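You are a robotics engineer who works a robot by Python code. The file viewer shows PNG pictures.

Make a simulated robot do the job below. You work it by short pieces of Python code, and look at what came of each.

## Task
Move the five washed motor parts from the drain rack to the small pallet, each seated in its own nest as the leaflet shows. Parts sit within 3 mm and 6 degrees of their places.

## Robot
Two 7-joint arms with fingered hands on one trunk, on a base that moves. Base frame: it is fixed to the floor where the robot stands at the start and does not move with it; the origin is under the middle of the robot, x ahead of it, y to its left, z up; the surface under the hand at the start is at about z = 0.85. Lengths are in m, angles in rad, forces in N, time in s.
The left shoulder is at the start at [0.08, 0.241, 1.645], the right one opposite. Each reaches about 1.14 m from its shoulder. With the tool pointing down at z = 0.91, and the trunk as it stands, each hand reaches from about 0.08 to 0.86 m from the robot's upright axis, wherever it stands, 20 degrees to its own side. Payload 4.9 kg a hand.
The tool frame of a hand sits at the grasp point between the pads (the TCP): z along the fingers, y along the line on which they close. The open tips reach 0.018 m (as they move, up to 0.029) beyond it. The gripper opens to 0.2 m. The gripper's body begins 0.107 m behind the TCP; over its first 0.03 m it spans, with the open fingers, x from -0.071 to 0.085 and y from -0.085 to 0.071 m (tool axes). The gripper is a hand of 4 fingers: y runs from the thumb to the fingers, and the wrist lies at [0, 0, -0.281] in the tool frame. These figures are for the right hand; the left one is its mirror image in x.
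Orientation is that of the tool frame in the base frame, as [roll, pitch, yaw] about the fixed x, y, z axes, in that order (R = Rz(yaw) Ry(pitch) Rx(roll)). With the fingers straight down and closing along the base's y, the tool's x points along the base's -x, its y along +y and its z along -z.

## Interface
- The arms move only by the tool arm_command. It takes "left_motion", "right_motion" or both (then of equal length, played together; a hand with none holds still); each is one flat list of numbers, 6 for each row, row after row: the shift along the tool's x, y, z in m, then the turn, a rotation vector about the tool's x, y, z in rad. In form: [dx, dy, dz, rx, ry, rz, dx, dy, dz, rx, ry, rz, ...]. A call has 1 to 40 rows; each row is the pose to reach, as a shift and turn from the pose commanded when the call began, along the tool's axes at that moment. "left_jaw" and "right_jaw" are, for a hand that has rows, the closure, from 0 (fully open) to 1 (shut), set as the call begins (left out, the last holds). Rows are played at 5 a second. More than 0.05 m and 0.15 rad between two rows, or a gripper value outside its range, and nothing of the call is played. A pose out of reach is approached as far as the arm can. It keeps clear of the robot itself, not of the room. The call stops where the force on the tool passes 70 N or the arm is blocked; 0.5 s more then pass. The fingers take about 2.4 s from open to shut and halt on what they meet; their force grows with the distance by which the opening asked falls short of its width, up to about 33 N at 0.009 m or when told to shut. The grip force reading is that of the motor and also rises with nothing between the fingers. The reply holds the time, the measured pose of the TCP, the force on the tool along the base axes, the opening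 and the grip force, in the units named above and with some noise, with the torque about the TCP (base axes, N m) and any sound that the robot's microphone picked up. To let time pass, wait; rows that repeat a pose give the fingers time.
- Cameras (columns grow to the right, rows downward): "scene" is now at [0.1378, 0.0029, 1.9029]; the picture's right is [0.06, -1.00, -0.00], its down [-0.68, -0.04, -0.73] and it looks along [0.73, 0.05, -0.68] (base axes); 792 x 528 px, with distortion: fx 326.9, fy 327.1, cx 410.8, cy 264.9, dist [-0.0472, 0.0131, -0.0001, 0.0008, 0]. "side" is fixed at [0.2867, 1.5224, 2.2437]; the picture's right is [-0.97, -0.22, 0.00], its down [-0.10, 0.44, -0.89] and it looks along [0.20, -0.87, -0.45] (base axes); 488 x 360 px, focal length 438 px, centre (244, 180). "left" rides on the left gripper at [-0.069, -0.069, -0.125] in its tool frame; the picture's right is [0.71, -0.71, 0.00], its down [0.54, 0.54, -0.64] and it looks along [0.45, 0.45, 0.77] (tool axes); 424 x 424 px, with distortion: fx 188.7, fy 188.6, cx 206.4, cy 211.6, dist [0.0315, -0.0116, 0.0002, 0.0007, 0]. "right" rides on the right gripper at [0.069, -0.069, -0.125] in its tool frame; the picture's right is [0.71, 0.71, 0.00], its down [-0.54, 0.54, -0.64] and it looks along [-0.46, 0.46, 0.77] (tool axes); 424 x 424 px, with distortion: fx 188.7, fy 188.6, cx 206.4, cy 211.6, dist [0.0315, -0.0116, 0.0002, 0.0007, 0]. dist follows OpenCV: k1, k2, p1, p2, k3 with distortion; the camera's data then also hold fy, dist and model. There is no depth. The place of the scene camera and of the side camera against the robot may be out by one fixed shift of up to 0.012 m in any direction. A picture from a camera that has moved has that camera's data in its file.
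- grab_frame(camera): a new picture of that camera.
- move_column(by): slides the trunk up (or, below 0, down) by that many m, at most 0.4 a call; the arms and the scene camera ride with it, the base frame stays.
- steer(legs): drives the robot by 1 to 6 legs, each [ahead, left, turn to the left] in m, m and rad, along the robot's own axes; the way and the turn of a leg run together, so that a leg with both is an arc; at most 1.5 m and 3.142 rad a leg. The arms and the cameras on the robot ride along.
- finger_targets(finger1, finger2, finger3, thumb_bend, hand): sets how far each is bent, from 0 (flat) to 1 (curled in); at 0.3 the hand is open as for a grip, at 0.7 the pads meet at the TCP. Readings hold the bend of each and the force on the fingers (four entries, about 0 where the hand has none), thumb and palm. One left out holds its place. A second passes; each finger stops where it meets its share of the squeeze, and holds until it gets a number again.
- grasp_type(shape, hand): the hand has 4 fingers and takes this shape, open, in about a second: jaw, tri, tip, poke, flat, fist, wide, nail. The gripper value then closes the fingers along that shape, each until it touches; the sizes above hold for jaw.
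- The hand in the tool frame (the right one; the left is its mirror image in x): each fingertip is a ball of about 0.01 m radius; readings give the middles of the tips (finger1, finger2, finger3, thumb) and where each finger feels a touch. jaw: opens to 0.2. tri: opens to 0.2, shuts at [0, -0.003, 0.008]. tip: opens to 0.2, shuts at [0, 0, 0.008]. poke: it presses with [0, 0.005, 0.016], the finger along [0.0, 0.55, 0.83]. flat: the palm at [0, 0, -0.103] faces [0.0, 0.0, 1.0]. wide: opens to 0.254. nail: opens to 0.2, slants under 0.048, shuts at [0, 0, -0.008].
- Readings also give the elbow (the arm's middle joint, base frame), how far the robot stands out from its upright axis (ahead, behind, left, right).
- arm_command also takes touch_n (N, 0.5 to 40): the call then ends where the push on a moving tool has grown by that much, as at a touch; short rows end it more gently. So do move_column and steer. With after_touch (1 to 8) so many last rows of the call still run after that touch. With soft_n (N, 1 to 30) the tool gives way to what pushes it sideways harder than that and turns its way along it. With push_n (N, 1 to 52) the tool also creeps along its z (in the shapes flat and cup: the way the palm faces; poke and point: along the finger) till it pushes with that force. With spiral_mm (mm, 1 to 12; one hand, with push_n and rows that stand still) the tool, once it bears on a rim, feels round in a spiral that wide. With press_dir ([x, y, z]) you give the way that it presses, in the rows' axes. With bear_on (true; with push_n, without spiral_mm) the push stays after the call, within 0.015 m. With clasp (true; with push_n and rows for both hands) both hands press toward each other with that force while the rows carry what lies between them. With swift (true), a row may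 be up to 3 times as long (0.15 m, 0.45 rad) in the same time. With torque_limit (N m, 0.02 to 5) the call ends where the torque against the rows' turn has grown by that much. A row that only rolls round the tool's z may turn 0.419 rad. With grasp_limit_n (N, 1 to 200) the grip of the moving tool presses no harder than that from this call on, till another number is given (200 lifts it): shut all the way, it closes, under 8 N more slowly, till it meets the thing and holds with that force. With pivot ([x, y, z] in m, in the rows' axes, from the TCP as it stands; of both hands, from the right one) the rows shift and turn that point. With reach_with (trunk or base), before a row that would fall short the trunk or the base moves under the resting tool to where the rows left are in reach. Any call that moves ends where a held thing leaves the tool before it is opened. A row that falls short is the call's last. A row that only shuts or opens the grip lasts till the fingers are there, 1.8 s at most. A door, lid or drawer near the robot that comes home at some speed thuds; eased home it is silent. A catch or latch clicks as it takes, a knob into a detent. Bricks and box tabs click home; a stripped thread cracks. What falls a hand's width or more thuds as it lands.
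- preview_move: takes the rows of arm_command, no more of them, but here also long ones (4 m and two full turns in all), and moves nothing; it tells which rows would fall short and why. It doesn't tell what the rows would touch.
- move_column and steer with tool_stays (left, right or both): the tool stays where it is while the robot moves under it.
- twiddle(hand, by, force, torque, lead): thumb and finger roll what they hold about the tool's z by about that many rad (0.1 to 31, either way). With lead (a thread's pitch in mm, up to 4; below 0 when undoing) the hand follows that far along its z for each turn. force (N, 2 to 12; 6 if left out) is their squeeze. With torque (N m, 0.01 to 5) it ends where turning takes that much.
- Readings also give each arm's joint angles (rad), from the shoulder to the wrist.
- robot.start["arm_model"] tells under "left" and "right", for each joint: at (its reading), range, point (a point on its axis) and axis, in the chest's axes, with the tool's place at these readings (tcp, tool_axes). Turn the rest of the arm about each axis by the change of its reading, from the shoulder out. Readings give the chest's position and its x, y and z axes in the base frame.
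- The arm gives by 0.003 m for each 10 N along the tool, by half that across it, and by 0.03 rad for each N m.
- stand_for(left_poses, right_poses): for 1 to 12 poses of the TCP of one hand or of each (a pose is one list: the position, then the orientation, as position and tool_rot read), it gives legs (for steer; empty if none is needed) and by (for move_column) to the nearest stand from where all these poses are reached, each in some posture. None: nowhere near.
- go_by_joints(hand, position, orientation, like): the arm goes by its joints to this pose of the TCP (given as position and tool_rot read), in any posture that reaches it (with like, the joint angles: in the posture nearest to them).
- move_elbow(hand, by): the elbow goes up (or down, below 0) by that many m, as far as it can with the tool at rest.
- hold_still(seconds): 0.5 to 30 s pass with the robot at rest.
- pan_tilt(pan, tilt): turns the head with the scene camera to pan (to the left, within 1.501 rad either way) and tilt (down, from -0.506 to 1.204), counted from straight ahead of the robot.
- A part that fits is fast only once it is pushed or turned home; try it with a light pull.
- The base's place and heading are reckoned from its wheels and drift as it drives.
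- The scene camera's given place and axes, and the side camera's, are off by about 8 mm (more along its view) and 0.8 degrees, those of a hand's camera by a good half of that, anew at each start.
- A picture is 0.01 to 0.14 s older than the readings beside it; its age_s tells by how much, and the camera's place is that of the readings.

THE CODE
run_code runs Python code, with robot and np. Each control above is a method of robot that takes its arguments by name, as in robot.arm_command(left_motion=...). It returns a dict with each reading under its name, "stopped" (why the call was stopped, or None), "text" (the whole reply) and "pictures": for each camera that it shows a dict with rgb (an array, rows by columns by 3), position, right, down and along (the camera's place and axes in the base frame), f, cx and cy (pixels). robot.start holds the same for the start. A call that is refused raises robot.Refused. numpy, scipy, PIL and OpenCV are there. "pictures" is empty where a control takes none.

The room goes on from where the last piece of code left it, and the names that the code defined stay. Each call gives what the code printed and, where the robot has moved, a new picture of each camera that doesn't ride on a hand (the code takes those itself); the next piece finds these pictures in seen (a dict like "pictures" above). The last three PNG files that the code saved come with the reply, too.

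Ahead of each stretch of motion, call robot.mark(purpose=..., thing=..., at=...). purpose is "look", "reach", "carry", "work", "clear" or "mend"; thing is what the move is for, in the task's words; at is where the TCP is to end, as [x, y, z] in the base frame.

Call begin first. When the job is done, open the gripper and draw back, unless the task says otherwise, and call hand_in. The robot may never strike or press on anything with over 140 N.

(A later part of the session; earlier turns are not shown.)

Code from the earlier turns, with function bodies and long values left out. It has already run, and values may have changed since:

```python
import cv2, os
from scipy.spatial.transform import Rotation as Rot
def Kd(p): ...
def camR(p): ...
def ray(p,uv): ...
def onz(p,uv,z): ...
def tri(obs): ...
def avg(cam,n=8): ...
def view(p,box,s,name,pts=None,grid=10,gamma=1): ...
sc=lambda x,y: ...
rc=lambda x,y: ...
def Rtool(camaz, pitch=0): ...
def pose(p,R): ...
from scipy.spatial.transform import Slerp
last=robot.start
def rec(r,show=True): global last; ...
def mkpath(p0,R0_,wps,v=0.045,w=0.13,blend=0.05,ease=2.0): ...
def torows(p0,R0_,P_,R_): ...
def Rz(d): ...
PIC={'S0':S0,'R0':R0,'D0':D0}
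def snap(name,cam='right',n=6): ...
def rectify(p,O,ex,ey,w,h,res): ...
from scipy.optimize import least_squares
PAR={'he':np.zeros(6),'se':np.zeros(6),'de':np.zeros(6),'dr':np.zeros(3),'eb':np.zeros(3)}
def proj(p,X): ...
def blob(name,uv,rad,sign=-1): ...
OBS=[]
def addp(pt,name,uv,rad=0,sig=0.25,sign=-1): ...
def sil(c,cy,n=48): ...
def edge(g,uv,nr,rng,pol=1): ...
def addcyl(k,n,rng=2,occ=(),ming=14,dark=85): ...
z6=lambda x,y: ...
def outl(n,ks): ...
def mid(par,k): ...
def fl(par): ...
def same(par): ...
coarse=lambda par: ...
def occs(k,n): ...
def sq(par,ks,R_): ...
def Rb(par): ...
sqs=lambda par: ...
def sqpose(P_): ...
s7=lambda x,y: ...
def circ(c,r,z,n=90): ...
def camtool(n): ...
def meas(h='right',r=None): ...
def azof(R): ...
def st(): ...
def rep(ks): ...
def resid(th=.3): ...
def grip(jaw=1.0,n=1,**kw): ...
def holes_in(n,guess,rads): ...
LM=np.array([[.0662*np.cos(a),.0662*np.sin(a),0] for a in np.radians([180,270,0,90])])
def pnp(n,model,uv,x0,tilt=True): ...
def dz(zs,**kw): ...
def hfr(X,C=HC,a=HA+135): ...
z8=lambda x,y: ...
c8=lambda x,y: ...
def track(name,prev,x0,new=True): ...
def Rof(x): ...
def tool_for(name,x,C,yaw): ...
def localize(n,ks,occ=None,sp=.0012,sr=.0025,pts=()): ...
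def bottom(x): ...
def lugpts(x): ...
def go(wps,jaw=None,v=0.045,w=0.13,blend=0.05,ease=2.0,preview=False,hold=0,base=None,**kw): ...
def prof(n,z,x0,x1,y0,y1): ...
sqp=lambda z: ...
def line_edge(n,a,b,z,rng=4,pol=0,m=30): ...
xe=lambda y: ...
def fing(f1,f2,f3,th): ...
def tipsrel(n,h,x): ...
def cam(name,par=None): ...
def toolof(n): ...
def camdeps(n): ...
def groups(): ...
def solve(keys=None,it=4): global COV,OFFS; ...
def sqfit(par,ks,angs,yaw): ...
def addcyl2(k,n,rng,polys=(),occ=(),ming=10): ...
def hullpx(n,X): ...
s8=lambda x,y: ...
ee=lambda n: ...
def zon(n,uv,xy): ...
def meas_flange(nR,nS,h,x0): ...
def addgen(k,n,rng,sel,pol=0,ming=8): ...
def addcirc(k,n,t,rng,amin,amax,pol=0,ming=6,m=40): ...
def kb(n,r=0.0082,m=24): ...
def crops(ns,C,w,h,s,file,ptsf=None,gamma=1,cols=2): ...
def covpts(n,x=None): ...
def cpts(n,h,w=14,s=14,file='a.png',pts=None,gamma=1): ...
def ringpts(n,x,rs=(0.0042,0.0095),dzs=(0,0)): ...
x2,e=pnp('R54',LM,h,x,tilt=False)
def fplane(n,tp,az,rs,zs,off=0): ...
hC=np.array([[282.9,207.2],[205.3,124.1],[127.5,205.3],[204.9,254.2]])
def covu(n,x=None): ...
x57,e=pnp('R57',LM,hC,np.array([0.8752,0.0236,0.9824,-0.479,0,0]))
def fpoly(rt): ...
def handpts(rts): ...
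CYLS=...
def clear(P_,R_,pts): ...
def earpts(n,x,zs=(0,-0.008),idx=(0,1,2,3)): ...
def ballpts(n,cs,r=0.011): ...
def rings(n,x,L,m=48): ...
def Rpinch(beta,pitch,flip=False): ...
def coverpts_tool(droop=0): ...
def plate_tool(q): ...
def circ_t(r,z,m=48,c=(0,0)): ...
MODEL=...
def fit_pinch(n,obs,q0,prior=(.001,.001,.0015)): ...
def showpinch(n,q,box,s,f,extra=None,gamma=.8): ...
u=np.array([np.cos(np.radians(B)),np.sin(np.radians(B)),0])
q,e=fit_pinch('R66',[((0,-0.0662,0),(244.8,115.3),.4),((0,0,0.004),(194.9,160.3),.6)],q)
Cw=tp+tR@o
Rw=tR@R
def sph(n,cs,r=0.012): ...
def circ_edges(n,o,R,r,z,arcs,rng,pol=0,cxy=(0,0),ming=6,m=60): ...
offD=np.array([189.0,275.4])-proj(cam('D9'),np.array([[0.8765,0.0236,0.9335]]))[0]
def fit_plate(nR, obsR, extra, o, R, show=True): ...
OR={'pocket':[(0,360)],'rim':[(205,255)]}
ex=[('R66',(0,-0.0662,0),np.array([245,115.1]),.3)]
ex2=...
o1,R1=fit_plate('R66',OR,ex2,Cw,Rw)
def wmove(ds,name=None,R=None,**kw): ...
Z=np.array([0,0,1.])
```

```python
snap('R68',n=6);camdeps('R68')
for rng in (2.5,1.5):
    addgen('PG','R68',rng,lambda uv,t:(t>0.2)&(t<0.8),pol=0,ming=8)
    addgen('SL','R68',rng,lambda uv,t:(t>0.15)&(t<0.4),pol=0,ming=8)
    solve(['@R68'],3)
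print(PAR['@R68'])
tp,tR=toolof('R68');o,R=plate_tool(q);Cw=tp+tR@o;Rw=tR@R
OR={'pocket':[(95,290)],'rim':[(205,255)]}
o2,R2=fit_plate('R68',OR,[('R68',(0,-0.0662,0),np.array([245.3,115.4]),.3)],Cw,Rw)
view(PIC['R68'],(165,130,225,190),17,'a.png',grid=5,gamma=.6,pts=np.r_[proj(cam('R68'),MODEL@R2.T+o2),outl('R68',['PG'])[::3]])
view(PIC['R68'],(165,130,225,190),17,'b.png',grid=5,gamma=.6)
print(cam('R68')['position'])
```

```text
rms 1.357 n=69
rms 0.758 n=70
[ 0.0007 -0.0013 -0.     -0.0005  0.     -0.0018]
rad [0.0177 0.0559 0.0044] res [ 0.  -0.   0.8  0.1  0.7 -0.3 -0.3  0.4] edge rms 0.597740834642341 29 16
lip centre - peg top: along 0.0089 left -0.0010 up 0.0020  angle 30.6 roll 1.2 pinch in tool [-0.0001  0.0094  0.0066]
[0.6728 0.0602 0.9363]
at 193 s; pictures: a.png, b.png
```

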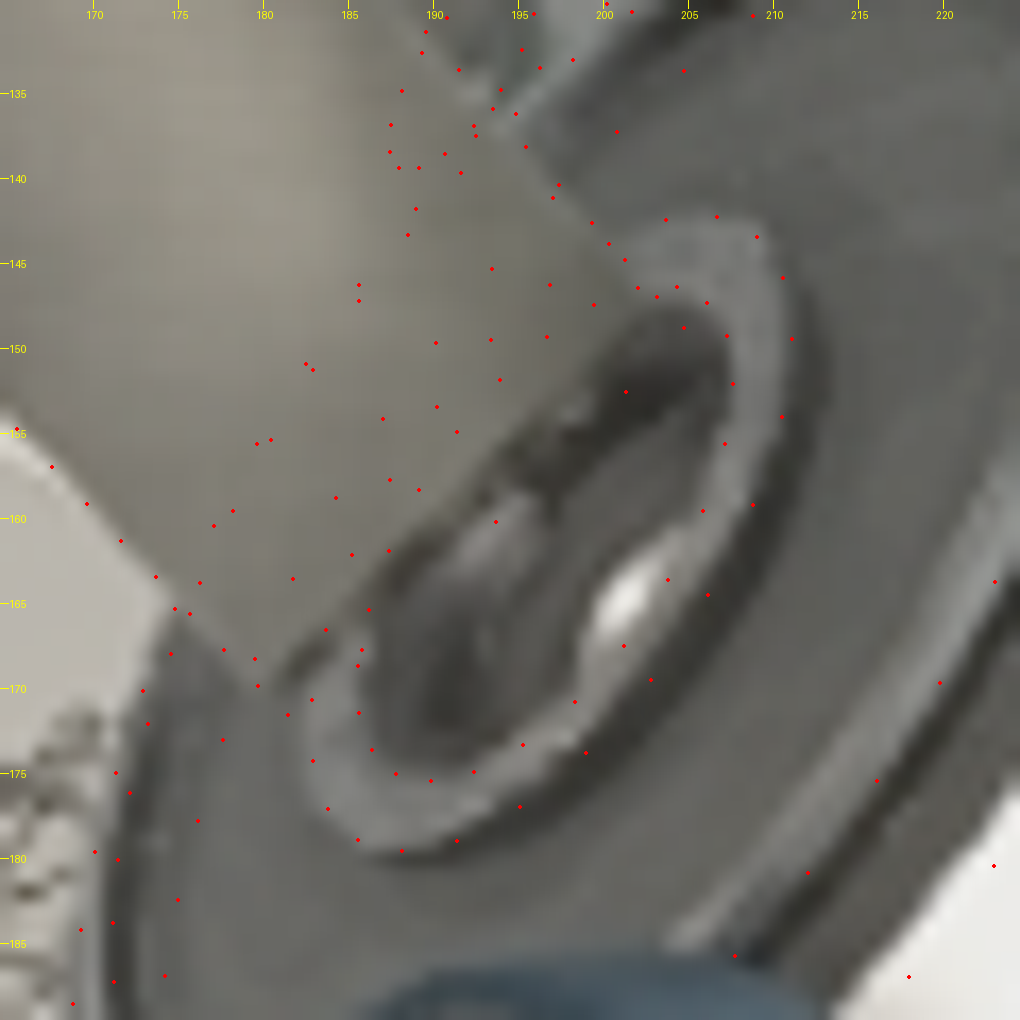

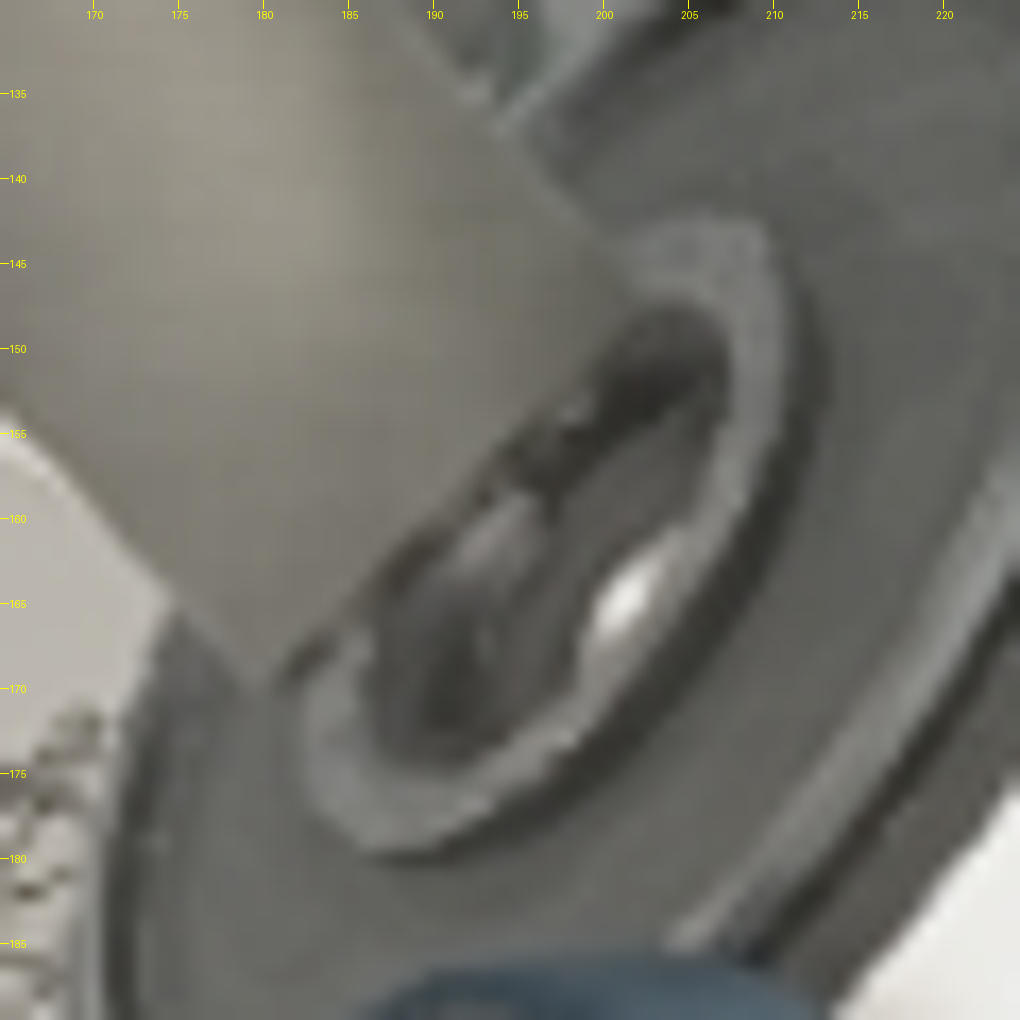

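```python
path=[(-0.0015,-0.0015),(-0.0035,-0.004),(-0.0055,-0.007),(-0.0075,-0.010),(-0.0093,-0.0125),(-0.011,-0.015),(-0.0125,-0.0175),(-0.0137,-0.0195),(-0.0145,-0.021)]
wmove([u*a+Z*b for a,b in path],touch_n=4.5)
print(last['right_fingertips'])
snap('R69',n=4);snap('D15','side',n=4)
view(PIC['R69'],(150,100,270,220),8,'a.png',grid=5,gamma=.6,pts=outl('R69',['PG'])[::3])
view(PIC['D15'],(172,255,212,292),24,'b.png',grid=5)
```

```text
t 195.8 stop None | p [0.8111, 0.0133, 0.9457] rot [1.865, -0.005, 1.745] F [2.4, -0.7, -1.0] M [0.03, 0.04, 0.02] w 0.0105 g 32.9 ff [0.0, 32.3, 0.1, 0.0, 35.8, 0.0]
   >> right joints allow a turn about the tool's z of: [1.745, -5.585]
[[0.1163, -0.0004, 0.0058], [0.0001, 0.0121, 0.0037], [-0.1151, -0.0005, 0.0065], [0.0002, -0.003, 0.0047]]
at 196 s; pictures: scene, side, a.png, b.png
```

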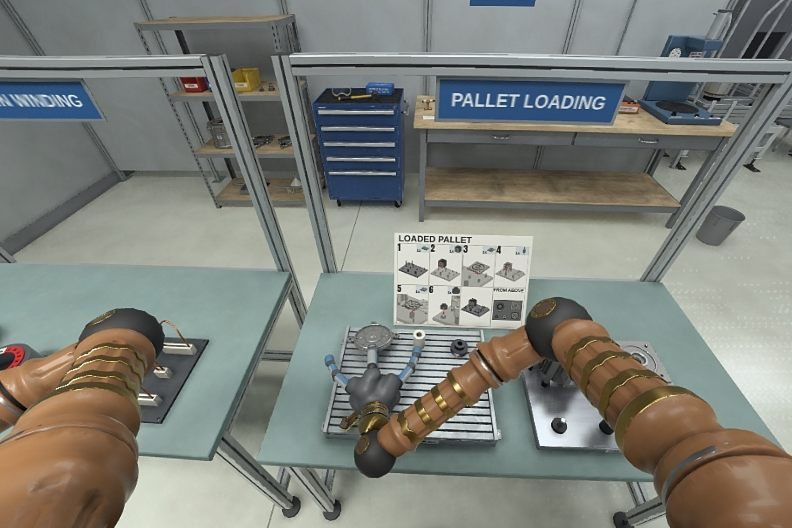

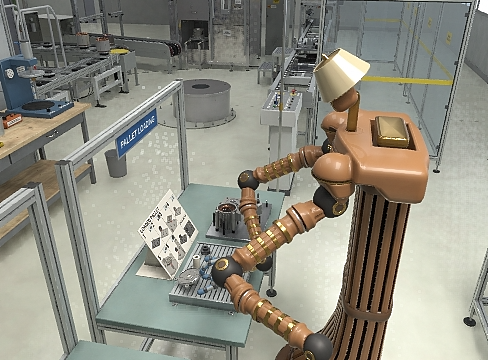

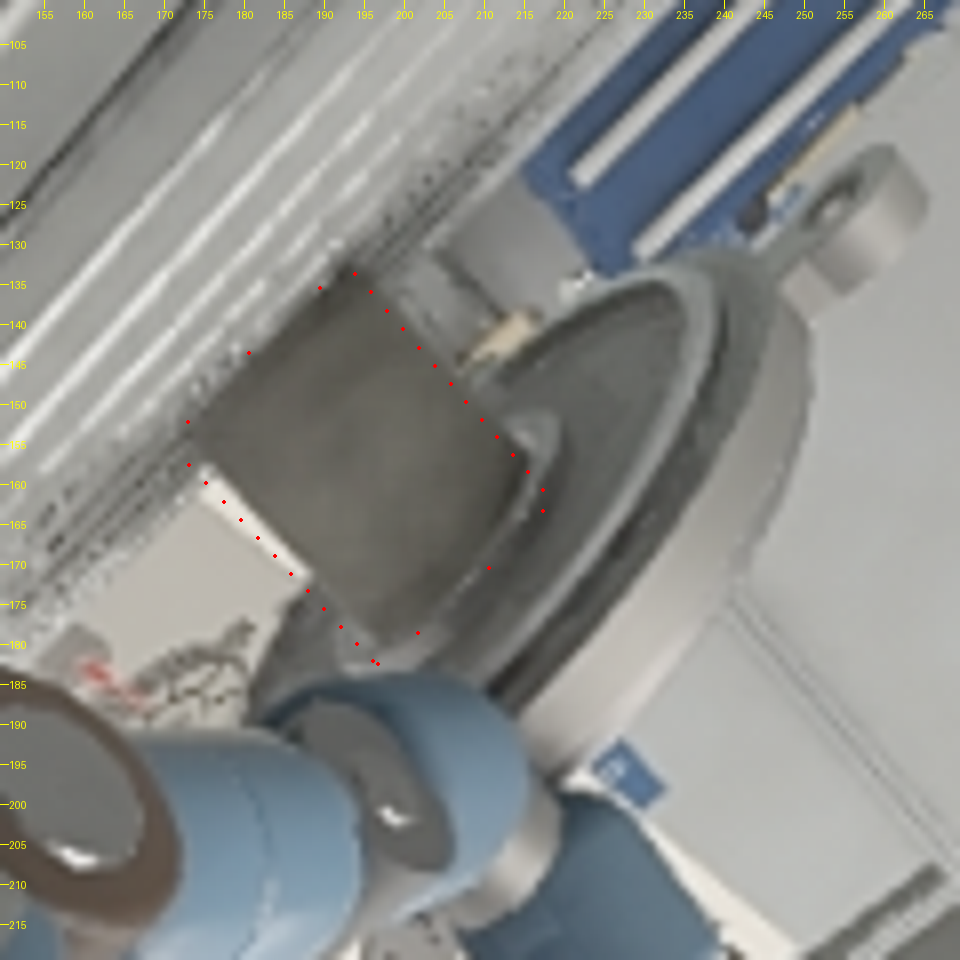

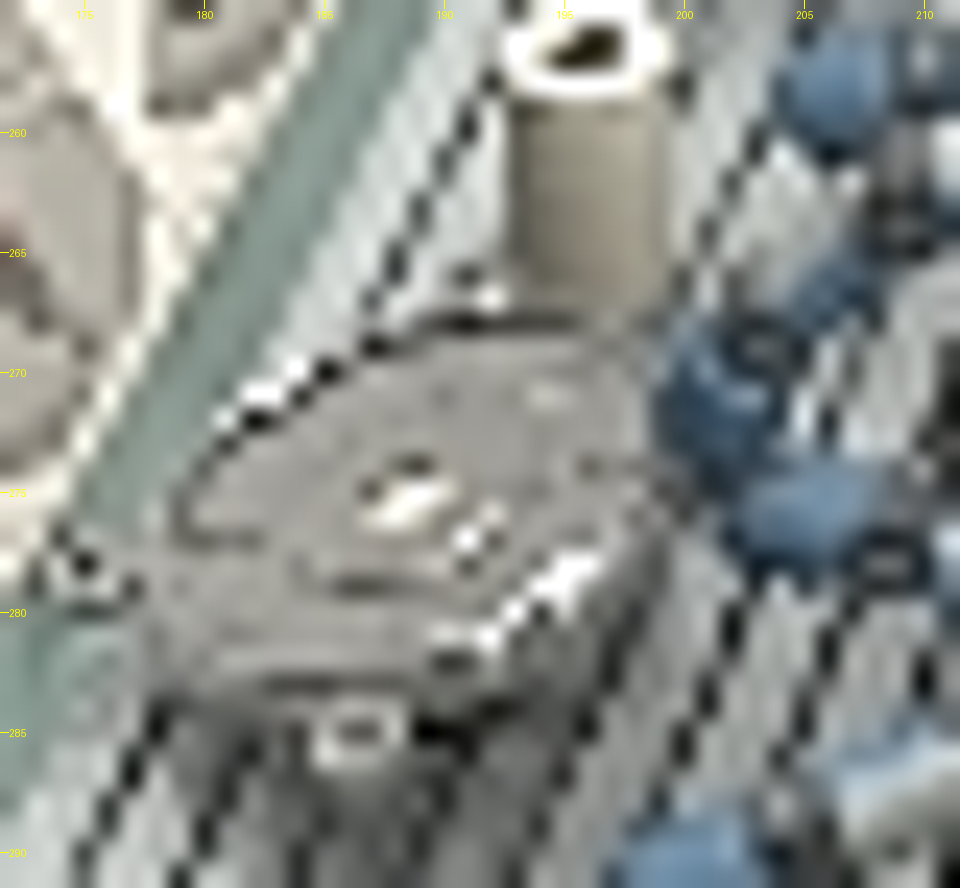

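```python
path=[(0.0005,0),(0.0007,0.0005),(0.0007,0.001),(0.0007,0.001),(-0.002,0.001),(-0.006,0.001),(-0.010,0.001),(-0.014,0.001),(-0.018,0.001),(-0.022,0.0015),(-0.027,0.003),(-0.033,0.006)]
wmove([u*a+Z*b for a,b in path],right_jaw=0.92)
print(last['right_fingertips'])
snap('R70',n=4);snap('S29','scene',n=6)
view(PIC['R70'],(130,80,290,240),6,'a.png',grid=10,gamma=.6,pts=outl('R70',['PG'])[::3])
view(PIC['S29'],(340,312,410,372),15,'b.png',grid=5)
```

```text
t 199.1 stop None | p [0.7791, 0.0073, 0.9513] rot [1.868, -0.003, 1.746] F [-0.3, 0.0, 0.3] M [0.01, 0.0, 0.0] w 0.0164 g 0.1 ff [0.1, 0.0, 0.1, 0.1, 0.0, 0.0]
   >> right joints allow a turn about the tool's z of: [1.745, -5.585]
[[0.1439, 0.0002, -0.0119], [0.001, 0.0172, 0.0084], [-0.1452, -0.0006, -0.0117], [-0.0004, -0.017, 0.0083]]
at 199 s; pictures: scene, side, a.png, b.png
```

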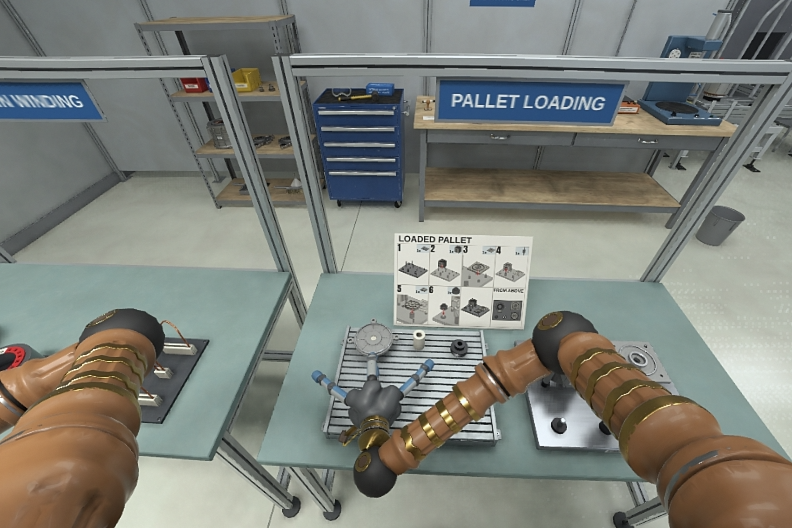

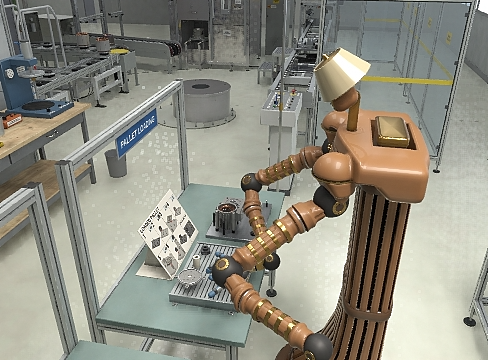

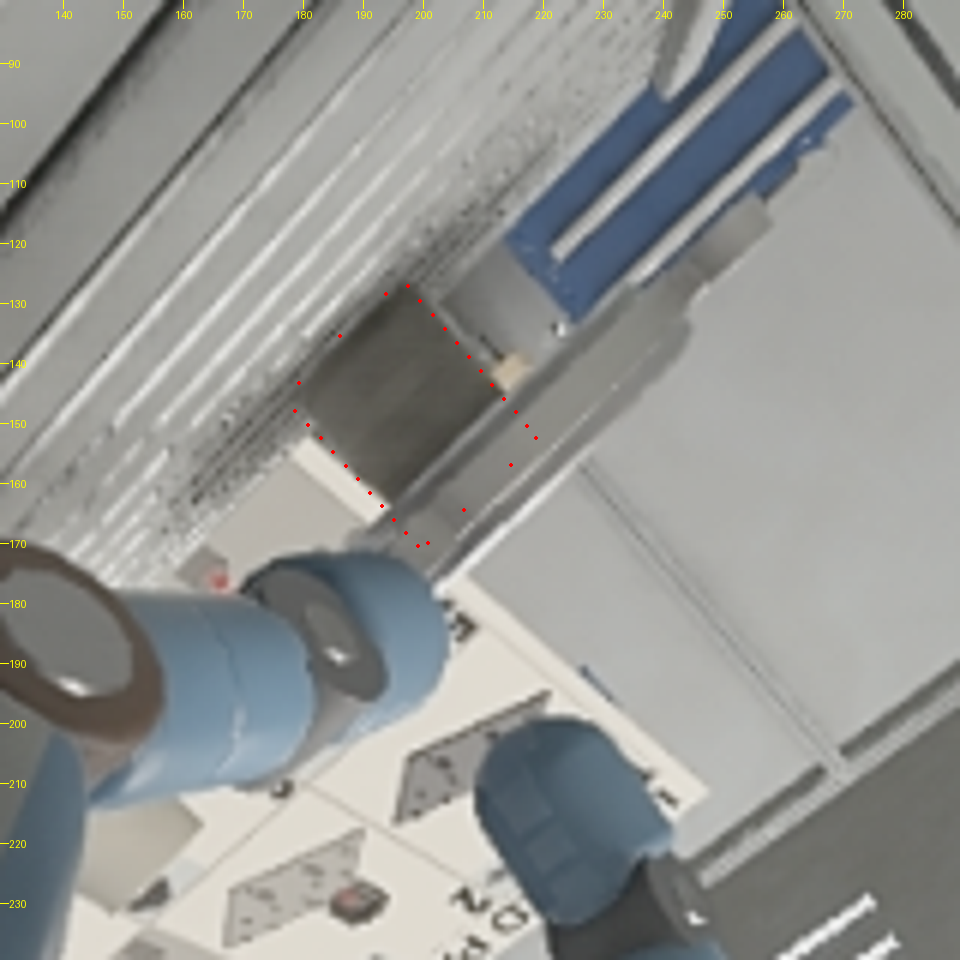

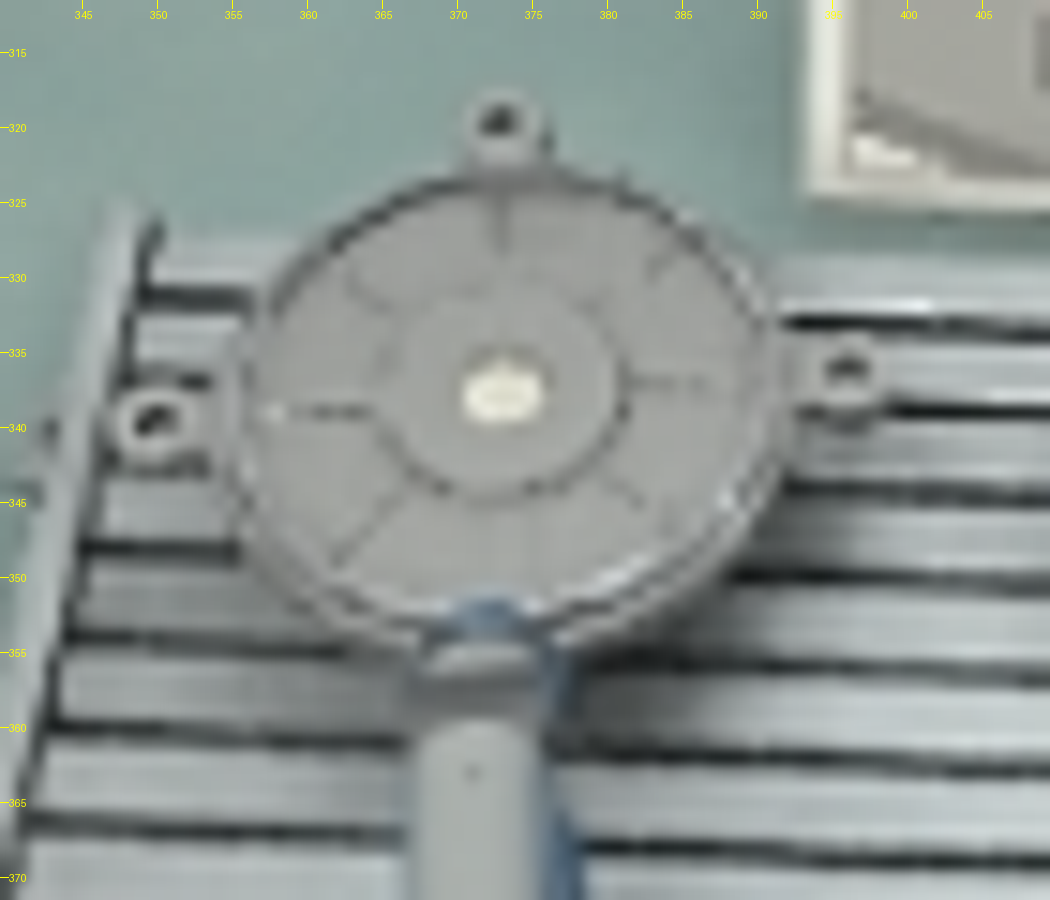

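```python
hs=holes_in('S29',np.array([[396,336.1],[372.8,319.6],[349.9,339.5]]),[2.2]*3)
camdeps('S29');OBS.append(('SLt','S29',blob('S29',proj(cam('S29'),PAR['SLt'][None])[0],3),.2));addcyl2('PD','S29',1.5);solve(['@S29'],3)
P=onz(cam('S29'),hs,0.9303);cc=(P[0]+P[2])/2;ya=np.degrees(np.arctan2(*(P[2]-P[0])[1::-1]))-90;print(P,cc,ya)
xc2=np.array([0.8765,0.0236,0.9303,np.radians(ya),0,0])
CYLS['cover']=(0.8765,0.0236,0.075,0.9,0.935)
p0,R0=meas();Rg=Rtool(180+ya);sl=Slerp([0,1],Rot.from_matrix([R0,Rg]))
wps=[((0.79,0.009,0.985),sl(0.15).as_matrix()),((0.85,0.02,1.005),sl(0.8).as_matrix()),((0.8765,0.0236,0.978),Rg)]
P_,R_=mkpath(p0,R0,wps,v=0.03,w=0.13,blend=0.03);print(len(P_),clear(P_,R_,handpts([0.146,0.018,0.146,0.018])))
print(clear(P_[-1:],R_[-1:],handpts([0.11]*4)))
go(wps,v=0.03,blend=0.03,preview=True)
```

```text
rms 0.261 n=52
[[ 0.888  -0.0417  0.9303]
 [ 0.9428  0.0334  0.9303]
 [ 0.8681  0.0893  0.9303]] [0.8781 0.0238 0.9303] 8.645570693883101
14 {'cover': (0.0106, 0, 48), 'rack': (0.0143, 0, 57), 'peg': (0.026, 13, 48), 'table': (0.0473, 0, 57), 'leaflet': (0.0511, 13, 32), 'sleeve': (0.0613, 3, 32)}
{'cover': (0.0385, 0, 0), 'sleeve': (0.0636, 0, 49), 'leaflet': (0.0655, 0, 33), 'rack': (0.07, 0, 0), 'peg': (0.0883, 0, 48), 'table': (0.103, 0, 0)}
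14 every row is in reach
right fingertips at the last pose, as now bent (base frame): [[0.762, 0.109, 0.99], [0.888, 0.038, 0.97], [0.994, -0.062, 0.99], [0.868, 0.01, 0.97]]
at 199 s; pictures: scene, side
```

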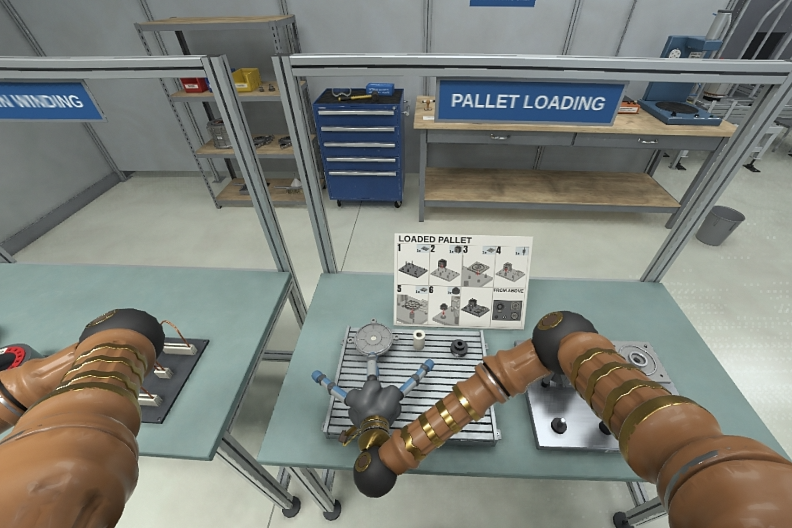

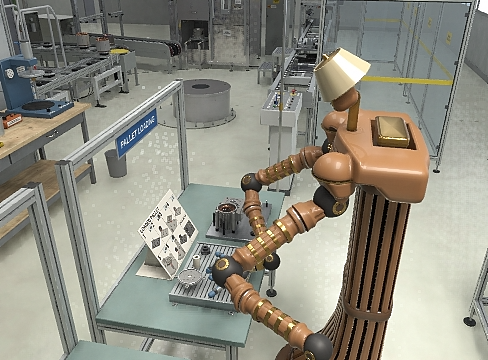

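```python
robot.mark(purpose='mend',thing='round end cover',at=[0.8765,0.0236,0.935])
go(wps,v=0.03,blend=0.03,base=(p0,R0))
rec(robot.grasp_type(shape='jaw',hand='right'))
st();snap('R71',n=6)
tp,tR=toolof('R71')
h=proj(cam('R71'),LM@Rof(xc2).T+xc2[:3]);print(h)
cpts('R71',h,w=16,s=16,pts=ringpts('R71',xc2,(0.0037,0.0087)))
```

```text
t 202.5 stop None | p [0.877, 0.0247, 0.9771] rot [3.141, 0.001, 2.509] F [0.2, -0.2, 0.3] M [0.01, 0.0, 0.04] w 0.0169 g 0.0 ff [0.0, 0.0, 0.0, 0.0, 0.0, 0.0]
   >> right joints allow a turn about the tool's z of: [2.618, -3.316]
t 203.4 stop None | p [0.8771, 0.0248, 0.9769] rot [3.14, 0.004, 2.506] F [0.1, 0.5, 0.4] M [0.02, -0.01, 0.01] w 0.1887 g 0.1 ff [0.0, 0.0, 0.0, 0.0, 0.0, 0.1]
tool [0.8753 0.0228 0.9794] camaz 188.65 zaxis [ 0.0041 -0.0022 -1.    ]
[[205.8332 108.2669]
 [143.2534 178.176 ]
 [205.7375 223.426 ]
 [268.2722 178.4283]]
at 204 s; pictures: scene, side, t.png, a.png
```

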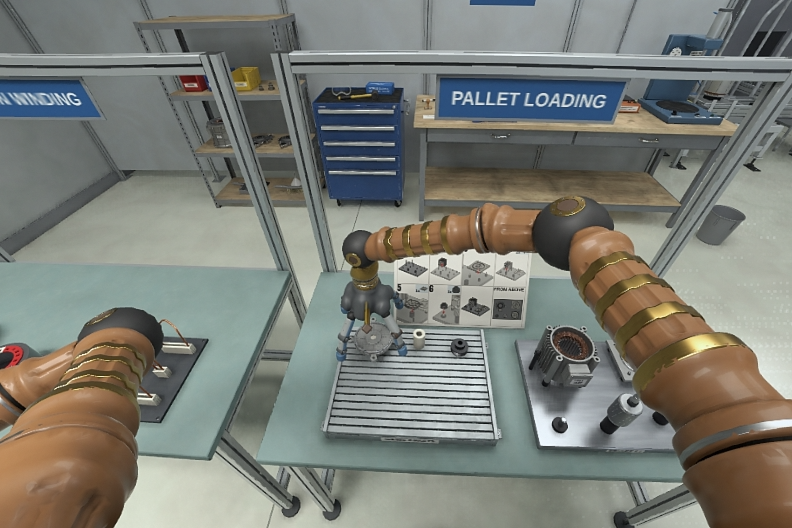

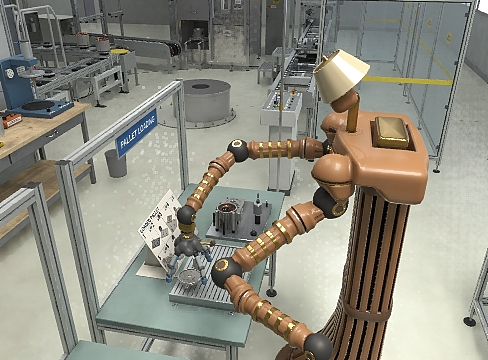

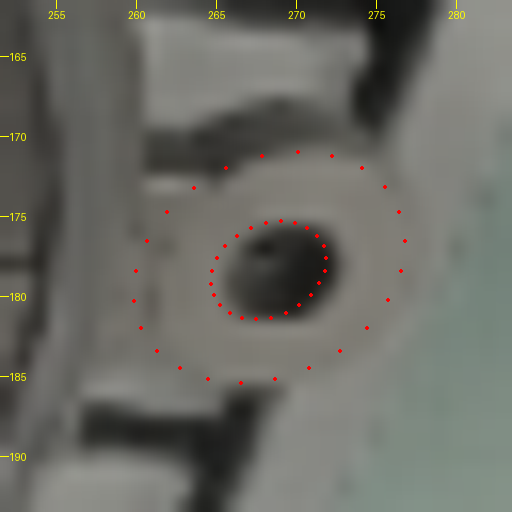

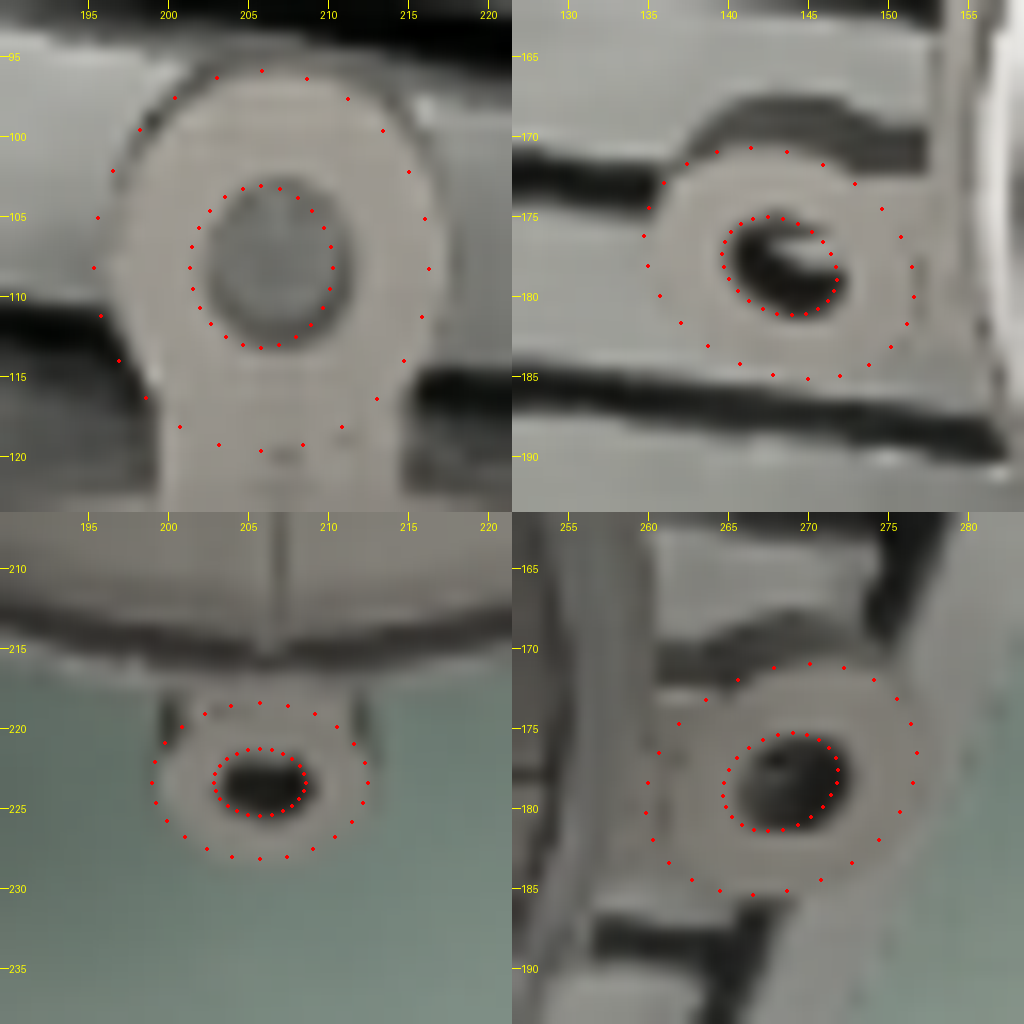

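```python
h=np.array([[206.8,108.0],[143.7,178.2],[206.2,223.6],[269.0,178.5]])
xa,e=pnp('R71',LM,h,xc2);print(xa,np.degrees(xa[3]),e)
xb,e=pnp('R71',LM,h,xc2,tilt=False);print(xb,np.degrees(xb[3]),e)
go([((xb[0],xb[1],xb[2]+0.0045),Rtool(180+np.degrees(xb[3])))],base=(tp,tR),jaw=0.35,v=0.011,ease=2,hold=3)
st();snap('R72',n=6)
h=proj(cam('R72'),LM@Rof(xb).T+xb[:3]);print(h)
cpts('R72',h,w=17,s=15,pts=ringpts('R72',xb,(0.0037,0.0087)))
print(last['right_fingertips'])
```

```text
[ 0.8762  0.0242  0.9308  0.1492 -0.0019 -0.0025] 8.54865589396468 0.029994347787479114
[ 0.8761  0.0242  0.9308  0.1496 -0.     -0.    ] 8.572870173824048 0.07976975293007627
t 205.8 stop None | p [0.8784, 0.0245, 0.9339] rot [3.14, 0.004, 2.506] F [-0.1, 0.3, -0.6] M [-0.04, 0.0, -0.02] w 0.1292 g 0.0 ff [0.0, 0.0, 0.1, 0.0, 0.0, 0.0]
   >> right joints allow a turn about the tool's z of: [2.618, -3.316]
tool [0.8771 0.0246 0.9344] camaz 188.72 zaxis [ 0.0033 -0.0006 -1.    ]
[[204.5846 120.7679]
 [128.1924 202.5252]
 [204.6888 250.7064]
 [280.8705 202.9847]]
[[0.0743, 0.0008, 0.0077], [-0.0001, 0.0739, 0.0077], [-0.0733, 0.0004, 0.0072], [0.0002, -0.075, 0.008]]
at 206 s; pictures: scene, side, t.png, a.png
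```

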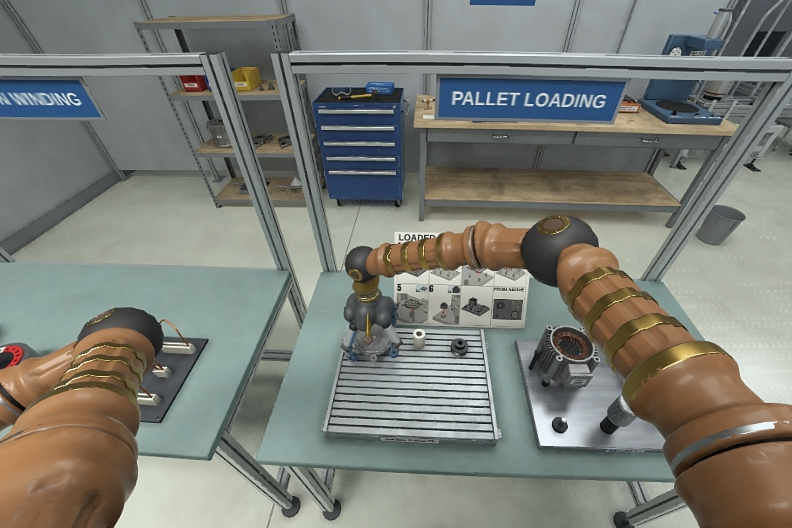

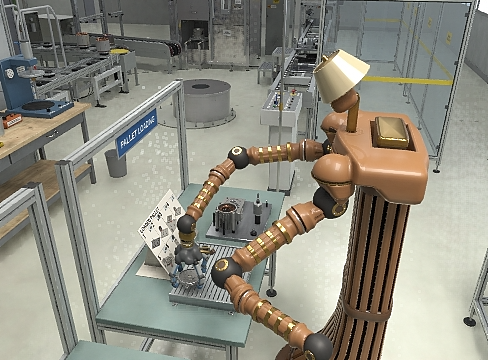

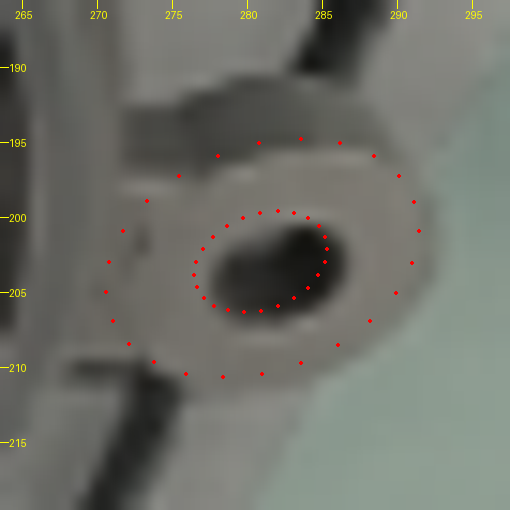

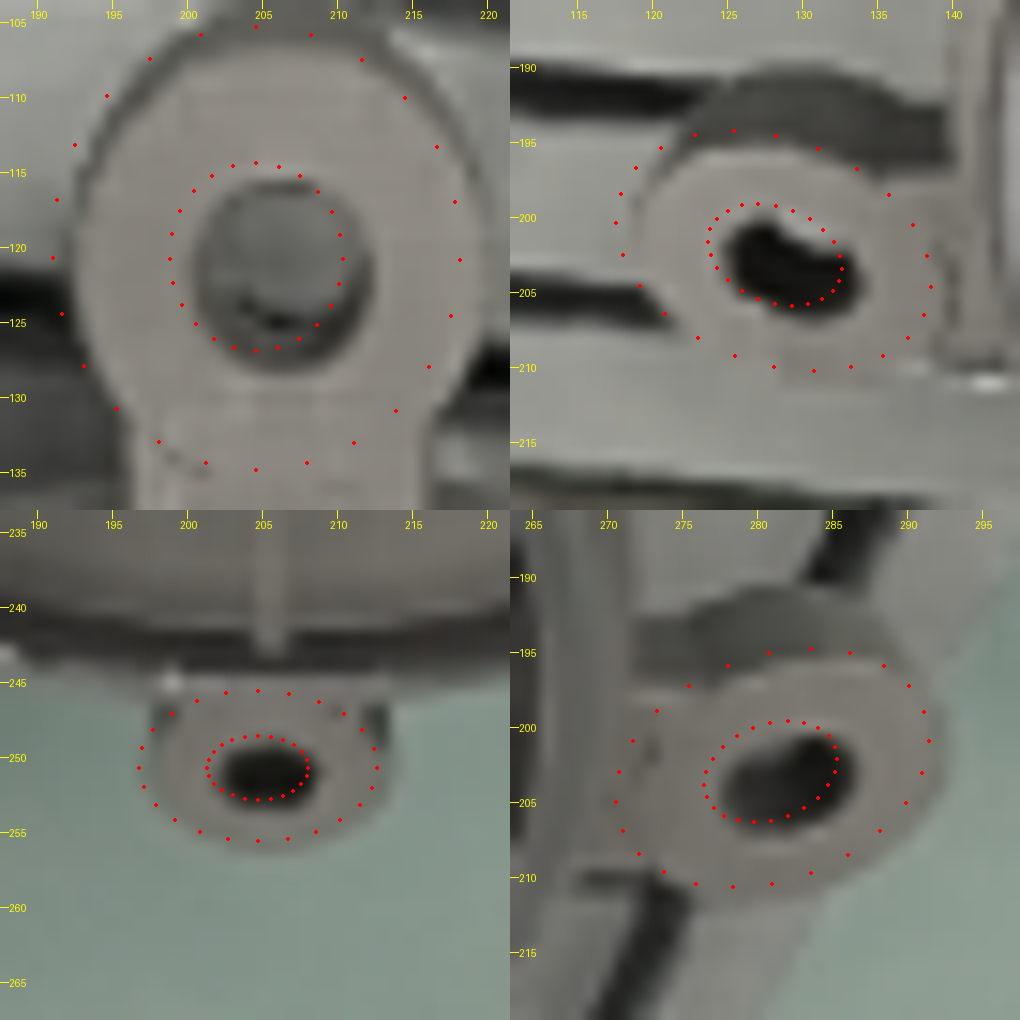

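```python
def intool(n,h,x0):
    x,e=pnp(n,LM,h,x0);tp,tR=toolof(n);print(n,'in tool',tR.T@(x[:3]-tp),'normal',tR.T@Rof(x)[:,2],'err %.2f'%e);return x
h72=np.array([[206.4,122.0],[129.5,203.5],[205.5,251.3],[282.2,203.8]])
x72=intool('R72',h72,xb)
h55=track('R57','R55',hC) if False else None
_=intool('R55',np.array([[281.2,204.2],[204.2,122.2],[127.2,204.3],[204.6,252.2]]),x2)
_=intool('R57',hC,x57)
```

```text
R72 in tool [0.001  0.0003 0.003 ] normal [-0.0033  0.0044 -1.    ] err 0.16
R55 in tool [ 0.0003 -0.0009  0.0017] normal [-0.0012  0.0065 -1.    ] err 0.09
R57 in tool [ 0.0003 -0.0001 -0.0006] normal [-0.0135 -0.006  -0.9999] err 0.15
at 206 s; pictures: none, as the robot has not moved
```

```python
dz([0.002])
grip(0.5,n=2,grasp_limit_n=14)
print(last['right_fingertips'],last['right_bend'])
snap('R73',n=6)
h=proj(cam('R73'),LM@Rof(x72).T+x72[:3])
cpts('R73',h,w=17,s=15,pts=ringpts('R73',x72,(0.0037,0.0087)))
```

```text
t 206.3 stop None | p [0.877, 0.0247, 0.9354] rot [3.14, 0.004, 2.506] F [1.0, -0.3, 0.2] M [0.0, -0.01, 0.04] w 0.1292 g 0.2 ff [0.0, 0.0, 0.0, 0.0, 0.0, 0.0]
   >> right joints allow a turn about the tool's z of: [2.618, -3.316]
t 207.5 stop None | p [0.8772, 0.0245, 0.935] rot [-3.141, 0.004, 2.506] F [0.2, -0.5, -0.4] M [0.0, 0.03, -0.02] w 0.1051 g 13.8 ff [11.1, 11.5, 11.4, 0.0, 11.8, 0.1]
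   >> right joints allow a turn about the tool's z of: [2.618, -3.316]
[[0.0615, 0.0002, 0.0074], [-0.0005, 0.0613, 0.008], [-0.0619, -0.0001, 0.0075], [-0.0005, -0.0615, 0.0082]] [0.49, 0.49, 0.49, 0.49]
at 208 s; pictures: scene, side, t.png, a.png
```

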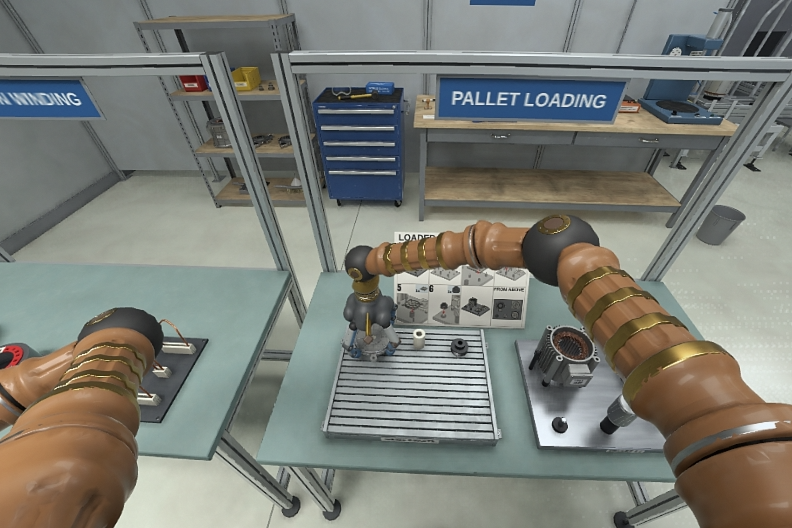

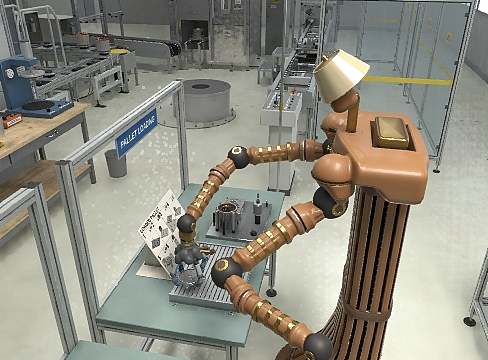

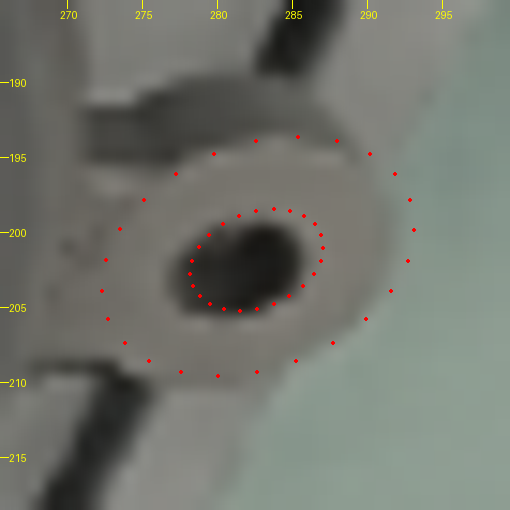

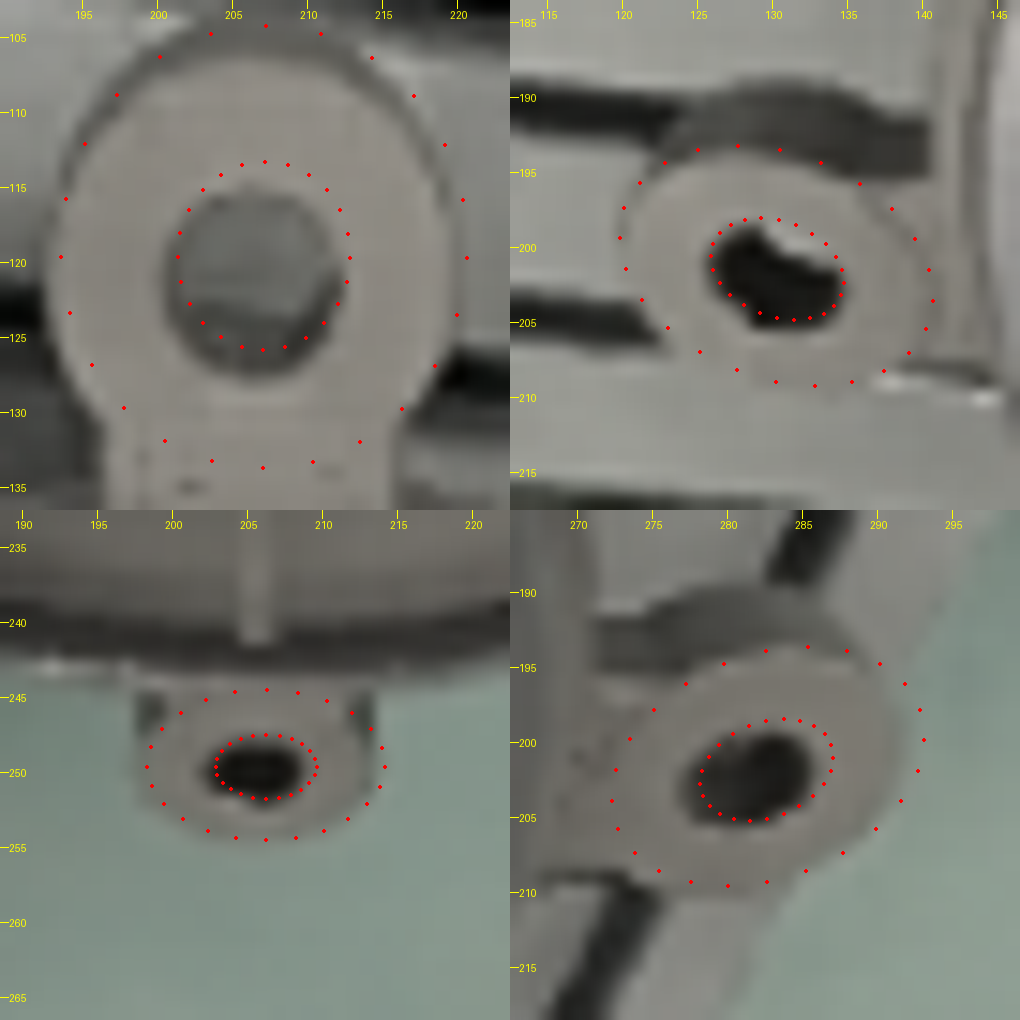

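```python
h73=np.array([[206.3,121.3],[130.1,201.9],[205.5,249.9],[281.4,202.4]])
x73=intool('R73',h73,x72)
def platewarp(n0,n1):
    g0=PIC[n0]['rgb'].astype(np.float32).mean(2);g1=PIC[n1]['rgb'].astype(np.float32).mean(2)
    x=x73 if n0=='R73' else XIN[n0]
    poly=proj(cam(n0),circ_t(0.0505,0.002)@Rof(x).T+x[:3]);m=np.zeros(g0.shape,np.uint8);cv2.fillPoly(m,[poly.round().astype(np.int32)],255)
    hole=proj(cam(n0),circ_t(0.011,0.003)@Rof(x).T+x[:3]);cv2.fillPoly(m,[hole.round().astype(np.int32)],0)
    hp=lambda g:(g-cv2.GaussianBlur(g,(0,0),3))/cv2.GaussianBlur(g,(0,0),6)
    W=np.eye(2,3,dtype=np.float32);cc,W=cv2.findTransformECC(hp(g0),hp(g1),W,cv2.MOTION_AFFINE,(3,100,1e-6),m,1)
    return W,cc
XIN={}
robot.mark(purpose='carry',thing='round end cover',at=[0.7075,-0.729,0.914])
dz([0.002,0.006,0.012,0.019,0.026,0.031,0.033])
print(last['right_fingertips'])
snap('R74',n=6);W,cc=platewarp('R73','R74');print(W,cc);h74=h73@W[:,:2].T+W[:,2];print(h74-h73)
x74=intool('R74',h74,x73+[0,0,.033,0,0,0])
cpts('R74',h74,w=17,s=15,pts=ringpts('R74',x74,(0.0037,0.0087)))
```

```text
R73 in tool [0.0009 0.0003 0.0051] normal [-0.004   0.0031 -1.    ] err 0.11
t 209.2 stop None | p [0.8775, 0.0266, 0.9676] rot [-3.136, -0.002, 2.505] F [0.2, -0.3, -3.2] M [-0.02, 0.01, 0.0] w 0.1051 g 14.4 ff [11.2, 11.7, 11.4, 0.0, 11.8, 0.0]
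   >> right joints allow a turn about the tool's z of: [2.618, -3.316]
[[0.0615, 0.0002, 0.0074], [-0.0005, 0.0613, 0.008], [-0.0619, -0.0001, 0.0075], [-0.0005, -0.0615, 0.0082]]
[[ 0.999   0.0004  0.186 ]
 [-0.      1.0004 -0.1671]] 0.9701021467226735
[[ 0.0245 -0.1246]
 [ 0.136  -0.0894]
 [ 0.0785 -0.0724]
 [-0.0189 -0.0941]]
R74 in tool [0.0009 0.0003 0.0053] normal [-0.0034  0.0019 -1.    ] err 0.08
at 209 s; pictures: scene, side, t.png, a.png
```

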